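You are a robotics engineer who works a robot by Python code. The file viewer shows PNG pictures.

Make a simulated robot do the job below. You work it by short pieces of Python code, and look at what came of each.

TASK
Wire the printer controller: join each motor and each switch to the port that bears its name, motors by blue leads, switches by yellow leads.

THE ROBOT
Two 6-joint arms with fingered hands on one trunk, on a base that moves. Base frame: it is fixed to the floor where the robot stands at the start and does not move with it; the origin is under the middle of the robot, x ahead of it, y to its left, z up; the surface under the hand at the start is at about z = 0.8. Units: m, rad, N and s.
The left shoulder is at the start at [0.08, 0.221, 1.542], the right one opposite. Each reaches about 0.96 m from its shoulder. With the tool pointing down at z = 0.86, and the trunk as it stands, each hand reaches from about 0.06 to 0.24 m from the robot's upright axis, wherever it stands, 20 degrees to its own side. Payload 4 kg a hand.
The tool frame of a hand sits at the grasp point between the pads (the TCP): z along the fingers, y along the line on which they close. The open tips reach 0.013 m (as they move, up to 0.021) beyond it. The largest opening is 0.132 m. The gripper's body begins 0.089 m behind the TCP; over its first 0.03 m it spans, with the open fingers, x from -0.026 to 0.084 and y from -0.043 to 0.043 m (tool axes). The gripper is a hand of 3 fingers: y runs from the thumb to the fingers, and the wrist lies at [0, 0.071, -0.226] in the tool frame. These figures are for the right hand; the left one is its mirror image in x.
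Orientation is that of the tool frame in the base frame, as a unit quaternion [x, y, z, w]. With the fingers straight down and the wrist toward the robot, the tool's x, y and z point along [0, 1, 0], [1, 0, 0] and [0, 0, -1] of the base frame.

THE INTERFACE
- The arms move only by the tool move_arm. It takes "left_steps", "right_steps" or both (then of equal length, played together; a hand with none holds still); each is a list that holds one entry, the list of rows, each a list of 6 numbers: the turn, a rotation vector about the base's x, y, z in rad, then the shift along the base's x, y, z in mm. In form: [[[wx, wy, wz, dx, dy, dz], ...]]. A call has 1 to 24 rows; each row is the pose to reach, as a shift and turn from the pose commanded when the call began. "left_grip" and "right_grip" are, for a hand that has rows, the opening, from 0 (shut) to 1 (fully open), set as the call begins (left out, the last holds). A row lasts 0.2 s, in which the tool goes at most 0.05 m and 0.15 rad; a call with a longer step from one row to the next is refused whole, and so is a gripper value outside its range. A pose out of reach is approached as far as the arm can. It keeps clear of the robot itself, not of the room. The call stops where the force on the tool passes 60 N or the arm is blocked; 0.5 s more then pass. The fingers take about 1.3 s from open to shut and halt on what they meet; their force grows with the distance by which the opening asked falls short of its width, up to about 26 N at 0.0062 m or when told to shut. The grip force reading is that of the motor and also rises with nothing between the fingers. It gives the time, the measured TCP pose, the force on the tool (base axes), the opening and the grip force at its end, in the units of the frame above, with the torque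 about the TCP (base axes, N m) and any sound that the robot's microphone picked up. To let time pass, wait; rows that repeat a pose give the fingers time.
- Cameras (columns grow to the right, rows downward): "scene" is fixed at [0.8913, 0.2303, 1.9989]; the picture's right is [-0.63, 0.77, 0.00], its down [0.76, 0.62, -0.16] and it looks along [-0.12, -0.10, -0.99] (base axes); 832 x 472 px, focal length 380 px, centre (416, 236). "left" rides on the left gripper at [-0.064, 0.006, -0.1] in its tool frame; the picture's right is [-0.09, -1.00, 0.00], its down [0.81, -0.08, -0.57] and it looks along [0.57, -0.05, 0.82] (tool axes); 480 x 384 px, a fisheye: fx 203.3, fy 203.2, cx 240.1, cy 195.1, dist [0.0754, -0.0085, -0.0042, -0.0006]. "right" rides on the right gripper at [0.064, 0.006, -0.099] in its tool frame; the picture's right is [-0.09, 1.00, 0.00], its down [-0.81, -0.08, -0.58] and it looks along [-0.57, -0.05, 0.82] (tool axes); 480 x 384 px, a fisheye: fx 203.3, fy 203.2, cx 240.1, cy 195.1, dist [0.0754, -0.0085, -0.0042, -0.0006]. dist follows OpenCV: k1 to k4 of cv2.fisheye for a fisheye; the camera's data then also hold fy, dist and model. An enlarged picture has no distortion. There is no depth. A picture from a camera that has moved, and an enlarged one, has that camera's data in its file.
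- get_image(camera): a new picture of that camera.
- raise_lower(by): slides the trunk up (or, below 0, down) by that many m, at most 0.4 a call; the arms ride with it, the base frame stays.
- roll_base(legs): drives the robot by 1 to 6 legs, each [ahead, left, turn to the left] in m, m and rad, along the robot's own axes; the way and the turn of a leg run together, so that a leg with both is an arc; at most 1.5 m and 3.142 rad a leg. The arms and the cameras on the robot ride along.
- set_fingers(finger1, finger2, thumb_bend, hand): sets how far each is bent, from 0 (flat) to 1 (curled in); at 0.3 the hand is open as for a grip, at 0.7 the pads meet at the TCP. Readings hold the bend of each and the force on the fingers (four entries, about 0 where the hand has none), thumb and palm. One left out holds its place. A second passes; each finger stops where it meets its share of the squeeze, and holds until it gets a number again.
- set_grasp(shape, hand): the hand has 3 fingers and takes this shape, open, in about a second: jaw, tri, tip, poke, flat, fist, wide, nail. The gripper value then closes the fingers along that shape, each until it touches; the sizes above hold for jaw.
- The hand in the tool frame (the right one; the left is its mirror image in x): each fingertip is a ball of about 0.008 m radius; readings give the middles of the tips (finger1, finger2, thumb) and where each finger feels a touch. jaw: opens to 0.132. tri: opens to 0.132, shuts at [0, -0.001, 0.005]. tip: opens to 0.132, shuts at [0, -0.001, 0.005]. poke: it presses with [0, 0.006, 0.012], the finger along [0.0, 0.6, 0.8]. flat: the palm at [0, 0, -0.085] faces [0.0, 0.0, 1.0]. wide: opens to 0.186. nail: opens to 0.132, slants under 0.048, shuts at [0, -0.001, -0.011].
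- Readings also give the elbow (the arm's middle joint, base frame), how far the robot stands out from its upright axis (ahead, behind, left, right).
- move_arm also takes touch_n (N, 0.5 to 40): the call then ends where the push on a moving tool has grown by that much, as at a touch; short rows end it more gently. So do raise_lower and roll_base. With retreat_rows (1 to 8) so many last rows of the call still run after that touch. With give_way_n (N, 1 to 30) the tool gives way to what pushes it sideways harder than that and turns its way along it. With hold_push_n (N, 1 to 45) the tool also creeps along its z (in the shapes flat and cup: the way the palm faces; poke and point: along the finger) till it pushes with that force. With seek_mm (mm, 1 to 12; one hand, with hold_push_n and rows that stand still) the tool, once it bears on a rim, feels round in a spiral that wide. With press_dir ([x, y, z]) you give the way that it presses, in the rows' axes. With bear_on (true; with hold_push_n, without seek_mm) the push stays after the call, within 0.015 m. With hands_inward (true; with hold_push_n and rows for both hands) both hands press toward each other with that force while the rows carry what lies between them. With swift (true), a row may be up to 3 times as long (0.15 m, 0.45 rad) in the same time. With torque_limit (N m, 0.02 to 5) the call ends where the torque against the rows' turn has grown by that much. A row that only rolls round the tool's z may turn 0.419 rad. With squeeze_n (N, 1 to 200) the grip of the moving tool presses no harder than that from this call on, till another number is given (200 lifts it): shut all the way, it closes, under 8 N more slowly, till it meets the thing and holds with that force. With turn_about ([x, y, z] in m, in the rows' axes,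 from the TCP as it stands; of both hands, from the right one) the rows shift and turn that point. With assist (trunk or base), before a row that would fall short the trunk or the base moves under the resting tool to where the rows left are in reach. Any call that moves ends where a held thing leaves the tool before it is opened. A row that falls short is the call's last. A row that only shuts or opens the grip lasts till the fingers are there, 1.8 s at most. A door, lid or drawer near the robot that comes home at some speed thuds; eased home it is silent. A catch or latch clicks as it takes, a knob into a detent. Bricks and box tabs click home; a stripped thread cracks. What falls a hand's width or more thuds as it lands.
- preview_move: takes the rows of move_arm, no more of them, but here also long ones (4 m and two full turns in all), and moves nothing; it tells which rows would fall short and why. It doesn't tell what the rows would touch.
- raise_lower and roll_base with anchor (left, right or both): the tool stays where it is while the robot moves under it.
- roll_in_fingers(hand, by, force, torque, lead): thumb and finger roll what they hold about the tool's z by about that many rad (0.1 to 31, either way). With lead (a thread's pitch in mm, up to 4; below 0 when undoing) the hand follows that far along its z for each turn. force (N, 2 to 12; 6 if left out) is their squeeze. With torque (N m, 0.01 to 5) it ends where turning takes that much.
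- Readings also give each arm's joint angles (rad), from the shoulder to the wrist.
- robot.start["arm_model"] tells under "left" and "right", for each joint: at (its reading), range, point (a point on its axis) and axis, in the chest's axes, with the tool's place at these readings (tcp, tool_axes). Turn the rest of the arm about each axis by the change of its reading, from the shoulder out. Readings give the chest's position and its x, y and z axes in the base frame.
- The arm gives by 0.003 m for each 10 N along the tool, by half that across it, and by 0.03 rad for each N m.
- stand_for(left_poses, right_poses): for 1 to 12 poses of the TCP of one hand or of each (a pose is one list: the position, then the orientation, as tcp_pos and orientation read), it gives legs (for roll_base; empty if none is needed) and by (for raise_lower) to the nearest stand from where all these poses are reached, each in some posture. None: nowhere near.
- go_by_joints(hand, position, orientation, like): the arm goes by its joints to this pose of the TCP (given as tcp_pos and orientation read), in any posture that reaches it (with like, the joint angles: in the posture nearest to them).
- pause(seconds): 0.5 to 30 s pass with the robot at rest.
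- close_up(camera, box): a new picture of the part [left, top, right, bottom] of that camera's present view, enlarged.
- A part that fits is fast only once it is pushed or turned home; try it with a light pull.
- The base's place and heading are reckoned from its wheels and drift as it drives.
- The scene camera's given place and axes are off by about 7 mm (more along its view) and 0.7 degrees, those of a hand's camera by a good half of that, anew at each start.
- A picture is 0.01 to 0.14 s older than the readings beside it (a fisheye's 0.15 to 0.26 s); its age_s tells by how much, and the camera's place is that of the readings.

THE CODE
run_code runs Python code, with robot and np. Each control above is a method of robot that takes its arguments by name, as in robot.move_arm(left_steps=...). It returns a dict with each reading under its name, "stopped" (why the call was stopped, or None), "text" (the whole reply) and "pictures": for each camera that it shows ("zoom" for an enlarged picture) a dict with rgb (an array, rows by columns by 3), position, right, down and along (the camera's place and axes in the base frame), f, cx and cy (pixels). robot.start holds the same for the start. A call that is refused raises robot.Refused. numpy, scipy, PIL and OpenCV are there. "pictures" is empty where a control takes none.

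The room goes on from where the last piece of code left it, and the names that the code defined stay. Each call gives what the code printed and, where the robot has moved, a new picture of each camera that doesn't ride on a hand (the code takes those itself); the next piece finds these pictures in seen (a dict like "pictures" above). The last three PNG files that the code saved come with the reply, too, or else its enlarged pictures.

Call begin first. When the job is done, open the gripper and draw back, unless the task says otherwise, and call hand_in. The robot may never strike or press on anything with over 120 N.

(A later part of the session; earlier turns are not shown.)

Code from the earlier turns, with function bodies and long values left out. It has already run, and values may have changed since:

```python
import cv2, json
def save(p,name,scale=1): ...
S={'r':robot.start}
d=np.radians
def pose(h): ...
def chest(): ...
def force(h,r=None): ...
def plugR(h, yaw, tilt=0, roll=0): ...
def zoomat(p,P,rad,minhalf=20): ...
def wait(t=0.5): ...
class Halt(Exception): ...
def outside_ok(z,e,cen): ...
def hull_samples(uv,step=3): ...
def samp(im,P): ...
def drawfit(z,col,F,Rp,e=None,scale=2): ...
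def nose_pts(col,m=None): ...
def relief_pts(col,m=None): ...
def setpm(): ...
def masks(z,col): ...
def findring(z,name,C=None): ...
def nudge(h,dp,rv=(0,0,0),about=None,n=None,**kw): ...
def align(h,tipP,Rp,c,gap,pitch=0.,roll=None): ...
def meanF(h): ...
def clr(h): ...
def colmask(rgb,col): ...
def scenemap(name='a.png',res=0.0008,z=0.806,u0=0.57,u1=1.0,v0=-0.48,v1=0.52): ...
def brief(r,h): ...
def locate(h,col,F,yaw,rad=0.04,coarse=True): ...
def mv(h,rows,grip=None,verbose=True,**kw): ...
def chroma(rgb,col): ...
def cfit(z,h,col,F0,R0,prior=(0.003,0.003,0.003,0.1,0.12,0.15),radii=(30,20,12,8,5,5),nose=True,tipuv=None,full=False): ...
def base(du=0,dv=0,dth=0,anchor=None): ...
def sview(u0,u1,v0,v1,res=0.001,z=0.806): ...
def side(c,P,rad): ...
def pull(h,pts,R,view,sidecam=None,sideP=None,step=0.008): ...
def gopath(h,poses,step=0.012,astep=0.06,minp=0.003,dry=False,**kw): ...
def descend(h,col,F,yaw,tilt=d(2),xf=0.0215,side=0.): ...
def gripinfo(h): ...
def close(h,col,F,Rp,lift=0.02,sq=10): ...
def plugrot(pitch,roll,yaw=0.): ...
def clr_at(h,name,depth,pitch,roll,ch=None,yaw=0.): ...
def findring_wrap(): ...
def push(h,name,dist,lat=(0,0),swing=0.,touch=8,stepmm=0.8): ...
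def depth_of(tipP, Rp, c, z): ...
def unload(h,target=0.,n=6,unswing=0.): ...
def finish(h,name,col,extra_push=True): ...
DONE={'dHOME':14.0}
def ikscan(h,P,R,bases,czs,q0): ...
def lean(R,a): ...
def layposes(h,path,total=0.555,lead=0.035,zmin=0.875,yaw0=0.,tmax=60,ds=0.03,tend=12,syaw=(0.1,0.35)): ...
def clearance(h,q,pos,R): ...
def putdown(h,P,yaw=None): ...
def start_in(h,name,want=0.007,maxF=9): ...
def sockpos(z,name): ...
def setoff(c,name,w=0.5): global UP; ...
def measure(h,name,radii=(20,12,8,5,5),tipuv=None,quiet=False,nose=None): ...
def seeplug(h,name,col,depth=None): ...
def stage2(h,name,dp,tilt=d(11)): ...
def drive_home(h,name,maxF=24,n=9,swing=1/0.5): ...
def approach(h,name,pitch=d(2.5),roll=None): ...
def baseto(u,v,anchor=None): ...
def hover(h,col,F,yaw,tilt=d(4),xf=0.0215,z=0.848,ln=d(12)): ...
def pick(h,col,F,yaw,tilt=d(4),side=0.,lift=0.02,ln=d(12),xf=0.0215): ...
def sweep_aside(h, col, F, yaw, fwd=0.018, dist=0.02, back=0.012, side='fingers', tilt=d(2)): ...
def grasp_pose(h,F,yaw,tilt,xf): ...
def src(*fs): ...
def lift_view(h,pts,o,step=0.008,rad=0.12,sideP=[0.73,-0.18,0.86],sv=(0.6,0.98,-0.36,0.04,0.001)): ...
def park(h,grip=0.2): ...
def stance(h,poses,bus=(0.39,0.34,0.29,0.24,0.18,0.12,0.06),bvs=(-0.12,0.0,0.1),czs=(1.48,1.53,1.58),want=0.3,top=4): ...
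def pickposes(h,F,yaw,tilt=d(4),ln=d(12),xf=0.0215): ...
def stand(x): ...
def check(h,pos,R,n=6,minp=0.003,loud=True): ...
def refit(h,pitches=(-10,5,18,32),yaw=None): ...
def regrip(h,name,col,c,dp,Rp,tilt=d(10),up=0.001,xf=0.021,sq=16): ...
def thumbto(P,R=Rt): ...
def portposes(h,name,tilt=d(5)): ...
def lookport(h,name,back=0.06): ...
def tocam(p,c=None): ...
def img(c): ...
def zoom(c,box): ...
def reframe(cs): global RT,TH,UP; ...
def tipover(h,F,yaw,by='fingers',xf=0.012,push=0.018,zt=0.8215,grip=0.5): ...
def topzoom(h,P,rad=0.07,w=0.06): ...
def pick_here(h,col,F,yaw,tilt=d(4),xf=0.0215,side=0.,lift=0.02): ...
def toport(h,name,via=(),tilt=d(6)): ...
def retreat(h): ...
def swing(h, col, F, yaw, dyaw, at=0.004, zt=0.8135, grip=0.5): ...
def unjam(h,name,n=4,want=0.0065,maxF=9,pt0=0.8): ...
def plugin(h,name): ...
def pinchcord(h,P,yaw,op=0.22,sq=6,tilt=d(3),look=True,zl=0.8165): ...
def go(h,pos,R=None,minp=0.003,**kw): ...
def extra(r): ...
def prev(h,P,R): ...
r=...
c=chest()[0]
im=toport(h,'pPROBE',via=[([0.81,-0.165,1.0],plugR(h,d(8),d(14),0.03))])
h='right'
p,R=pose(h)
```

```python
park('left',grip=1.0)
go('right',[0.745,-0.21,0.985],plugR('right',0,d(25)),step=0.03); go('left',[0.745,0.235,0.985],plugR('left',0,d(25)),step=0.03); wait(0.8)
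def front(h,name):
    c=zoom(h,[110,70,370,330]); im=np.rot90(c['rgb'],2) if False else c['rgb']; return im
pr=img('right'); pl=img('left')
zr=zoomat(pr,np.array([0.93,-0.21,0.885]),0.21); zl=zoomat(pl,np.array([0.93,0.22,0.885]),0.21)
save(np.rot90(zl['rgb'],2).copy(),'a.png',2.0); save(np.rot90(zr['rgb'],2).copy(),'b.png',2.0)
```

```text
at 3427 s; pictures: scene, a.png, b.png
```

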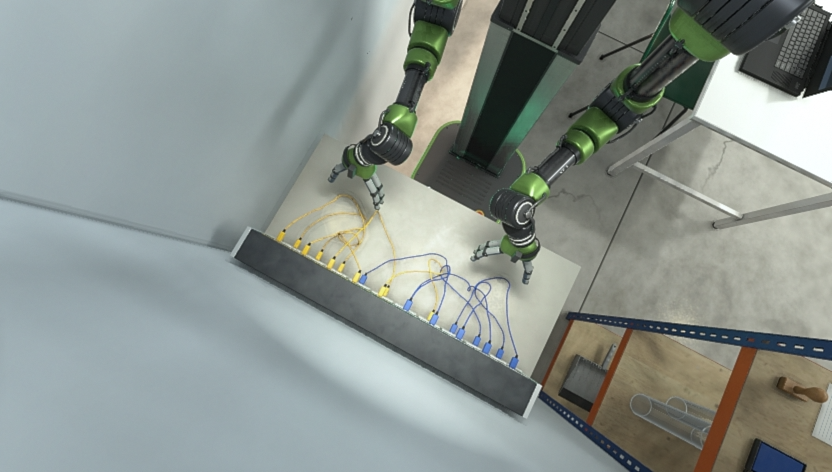

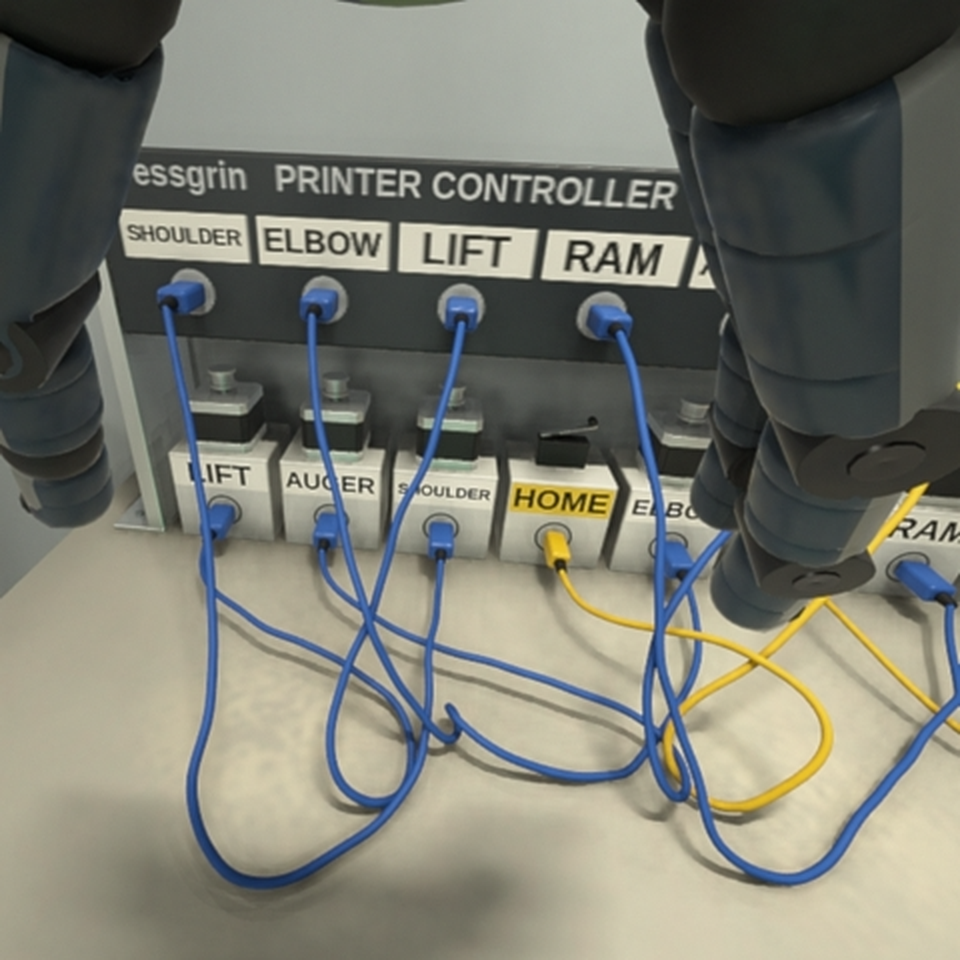

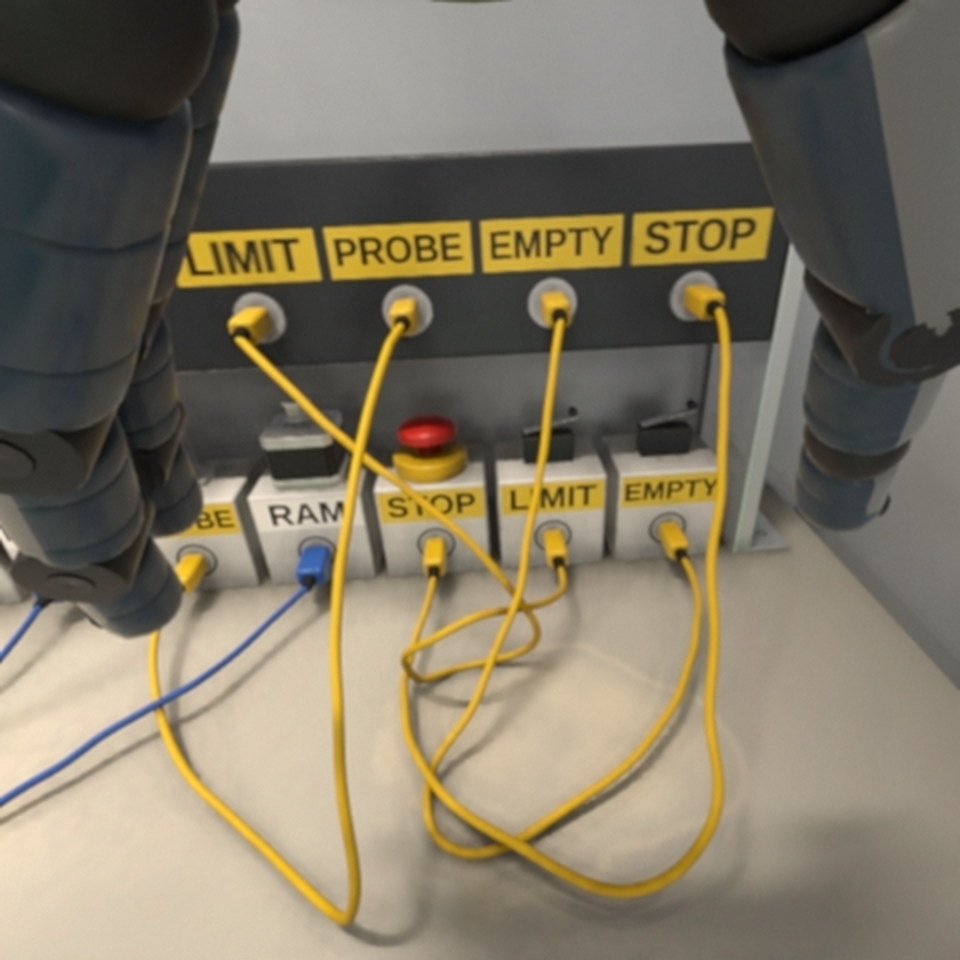

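```python
park('right',grip=1.0)
go('left',[0.745,0.075,0.985],plugR('left',0,d(25)),step=0.03); wait(0.8)
pl=img('left'); zl=zoomat(pl,np.array([0.91,0.06,0.88]),0.18); z2=zoomat(pl,np.array([0.82,0.11,0.82]),0.075)
save(np.rot90(zl['rgb'],2).copy(),'a.png',2.0); save(np.rot90(z2['rgb'],2).copy(),'b.png',1.6)
```

```text
at 3431 s; pictures: scene, a.png, b.png
```

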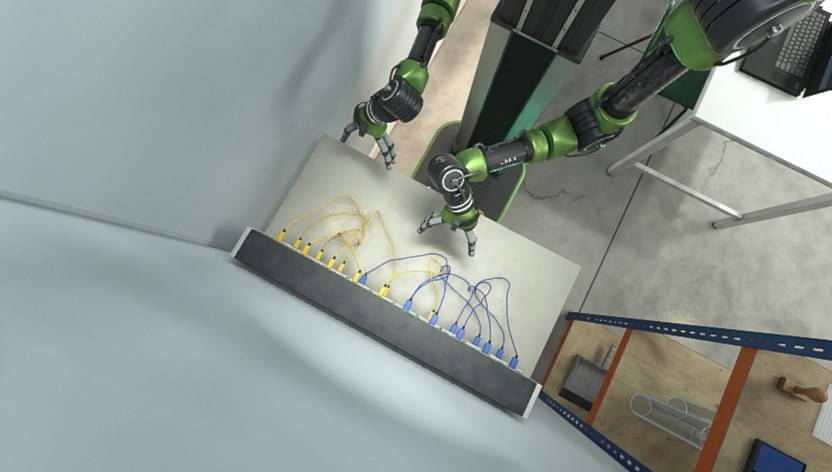

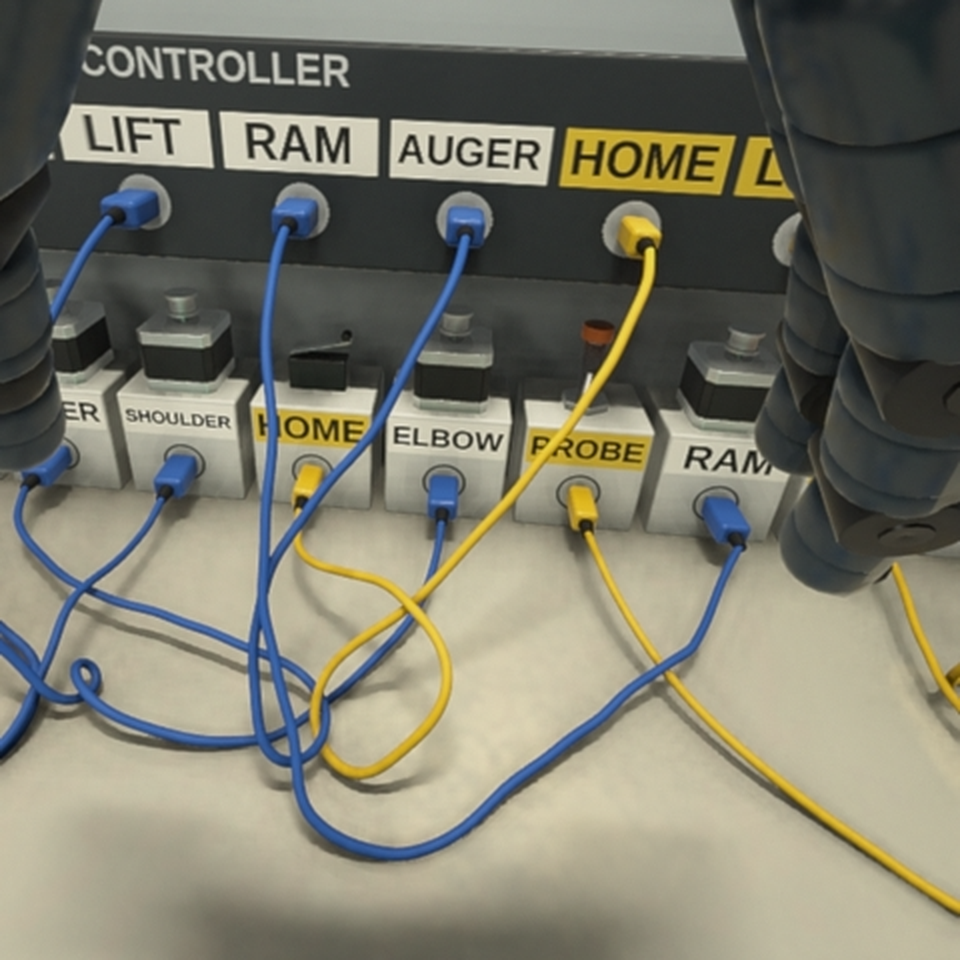

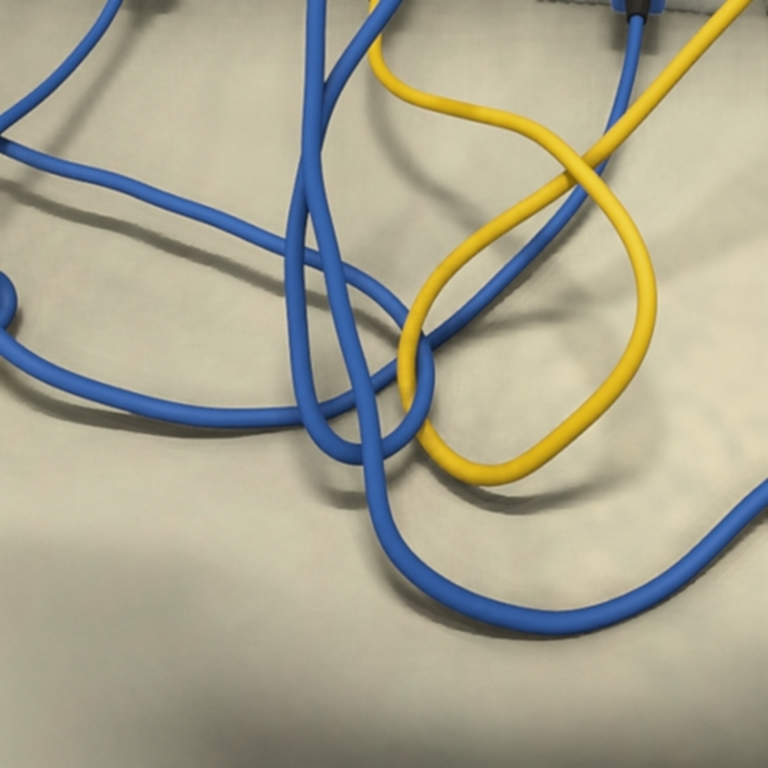

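```python
park('left',grip=1.0)
baseto(0.20,0.04)
wait(5)
A=scenemap(res=0.0007,u0=0.66)
print(chest()[0],pose('left')[0],pose('right')[0],S['r']['left_width'],S['r']['right_width'],force('left'),force('right'),extra(S['r']))
```

```text
base [0.2037 0.0399 1.5784]  
[0.1993 0.0403 1.5788] [0.5353 0.3111 0.9995] [ 0.5348 -0.2291  0.999 ] 0.1313 0.1306 [0.4439 0.23   0.5   ] [-0.3287  0.4604  0.4   ] []
at 3440 s; pictures: scene, a.png
```

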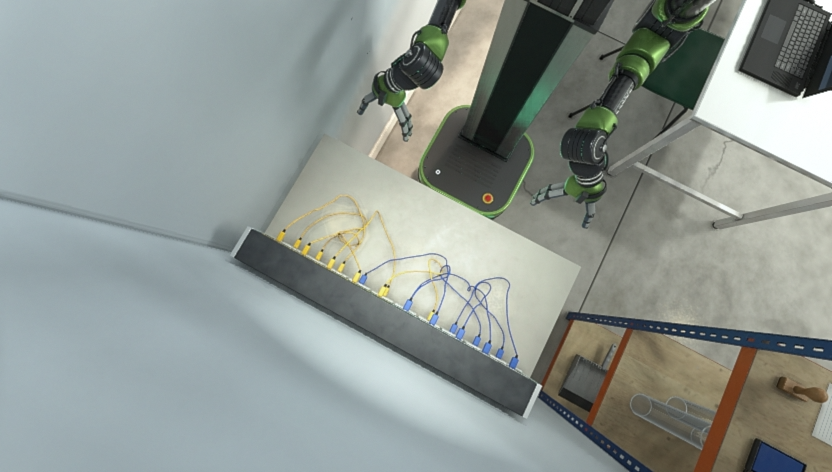

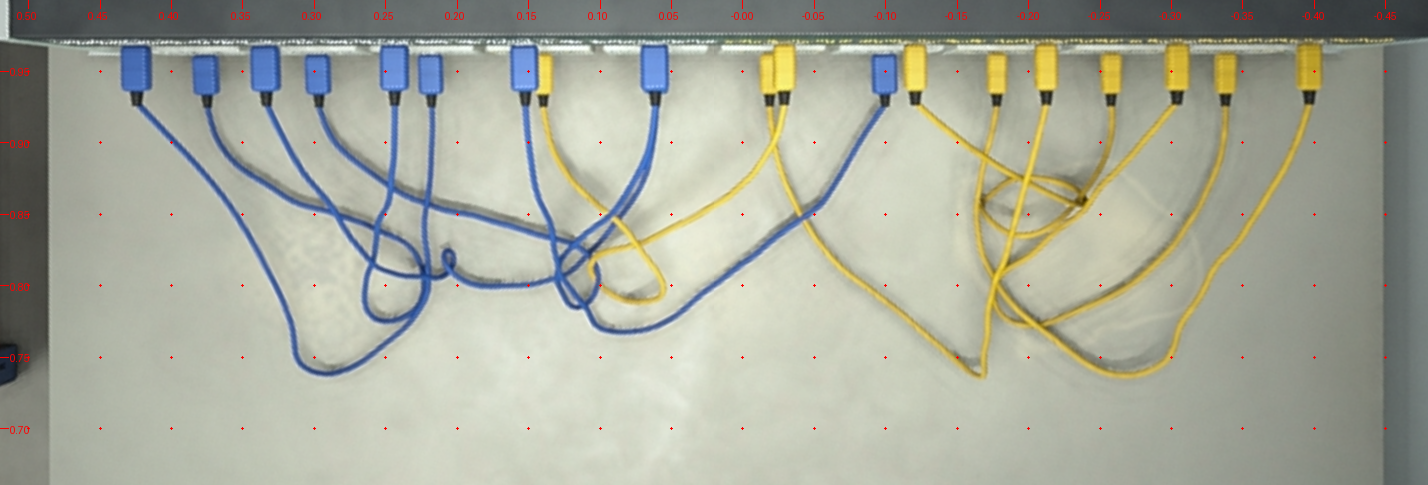

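Request:
hand_in()

```text
Handed in.
```

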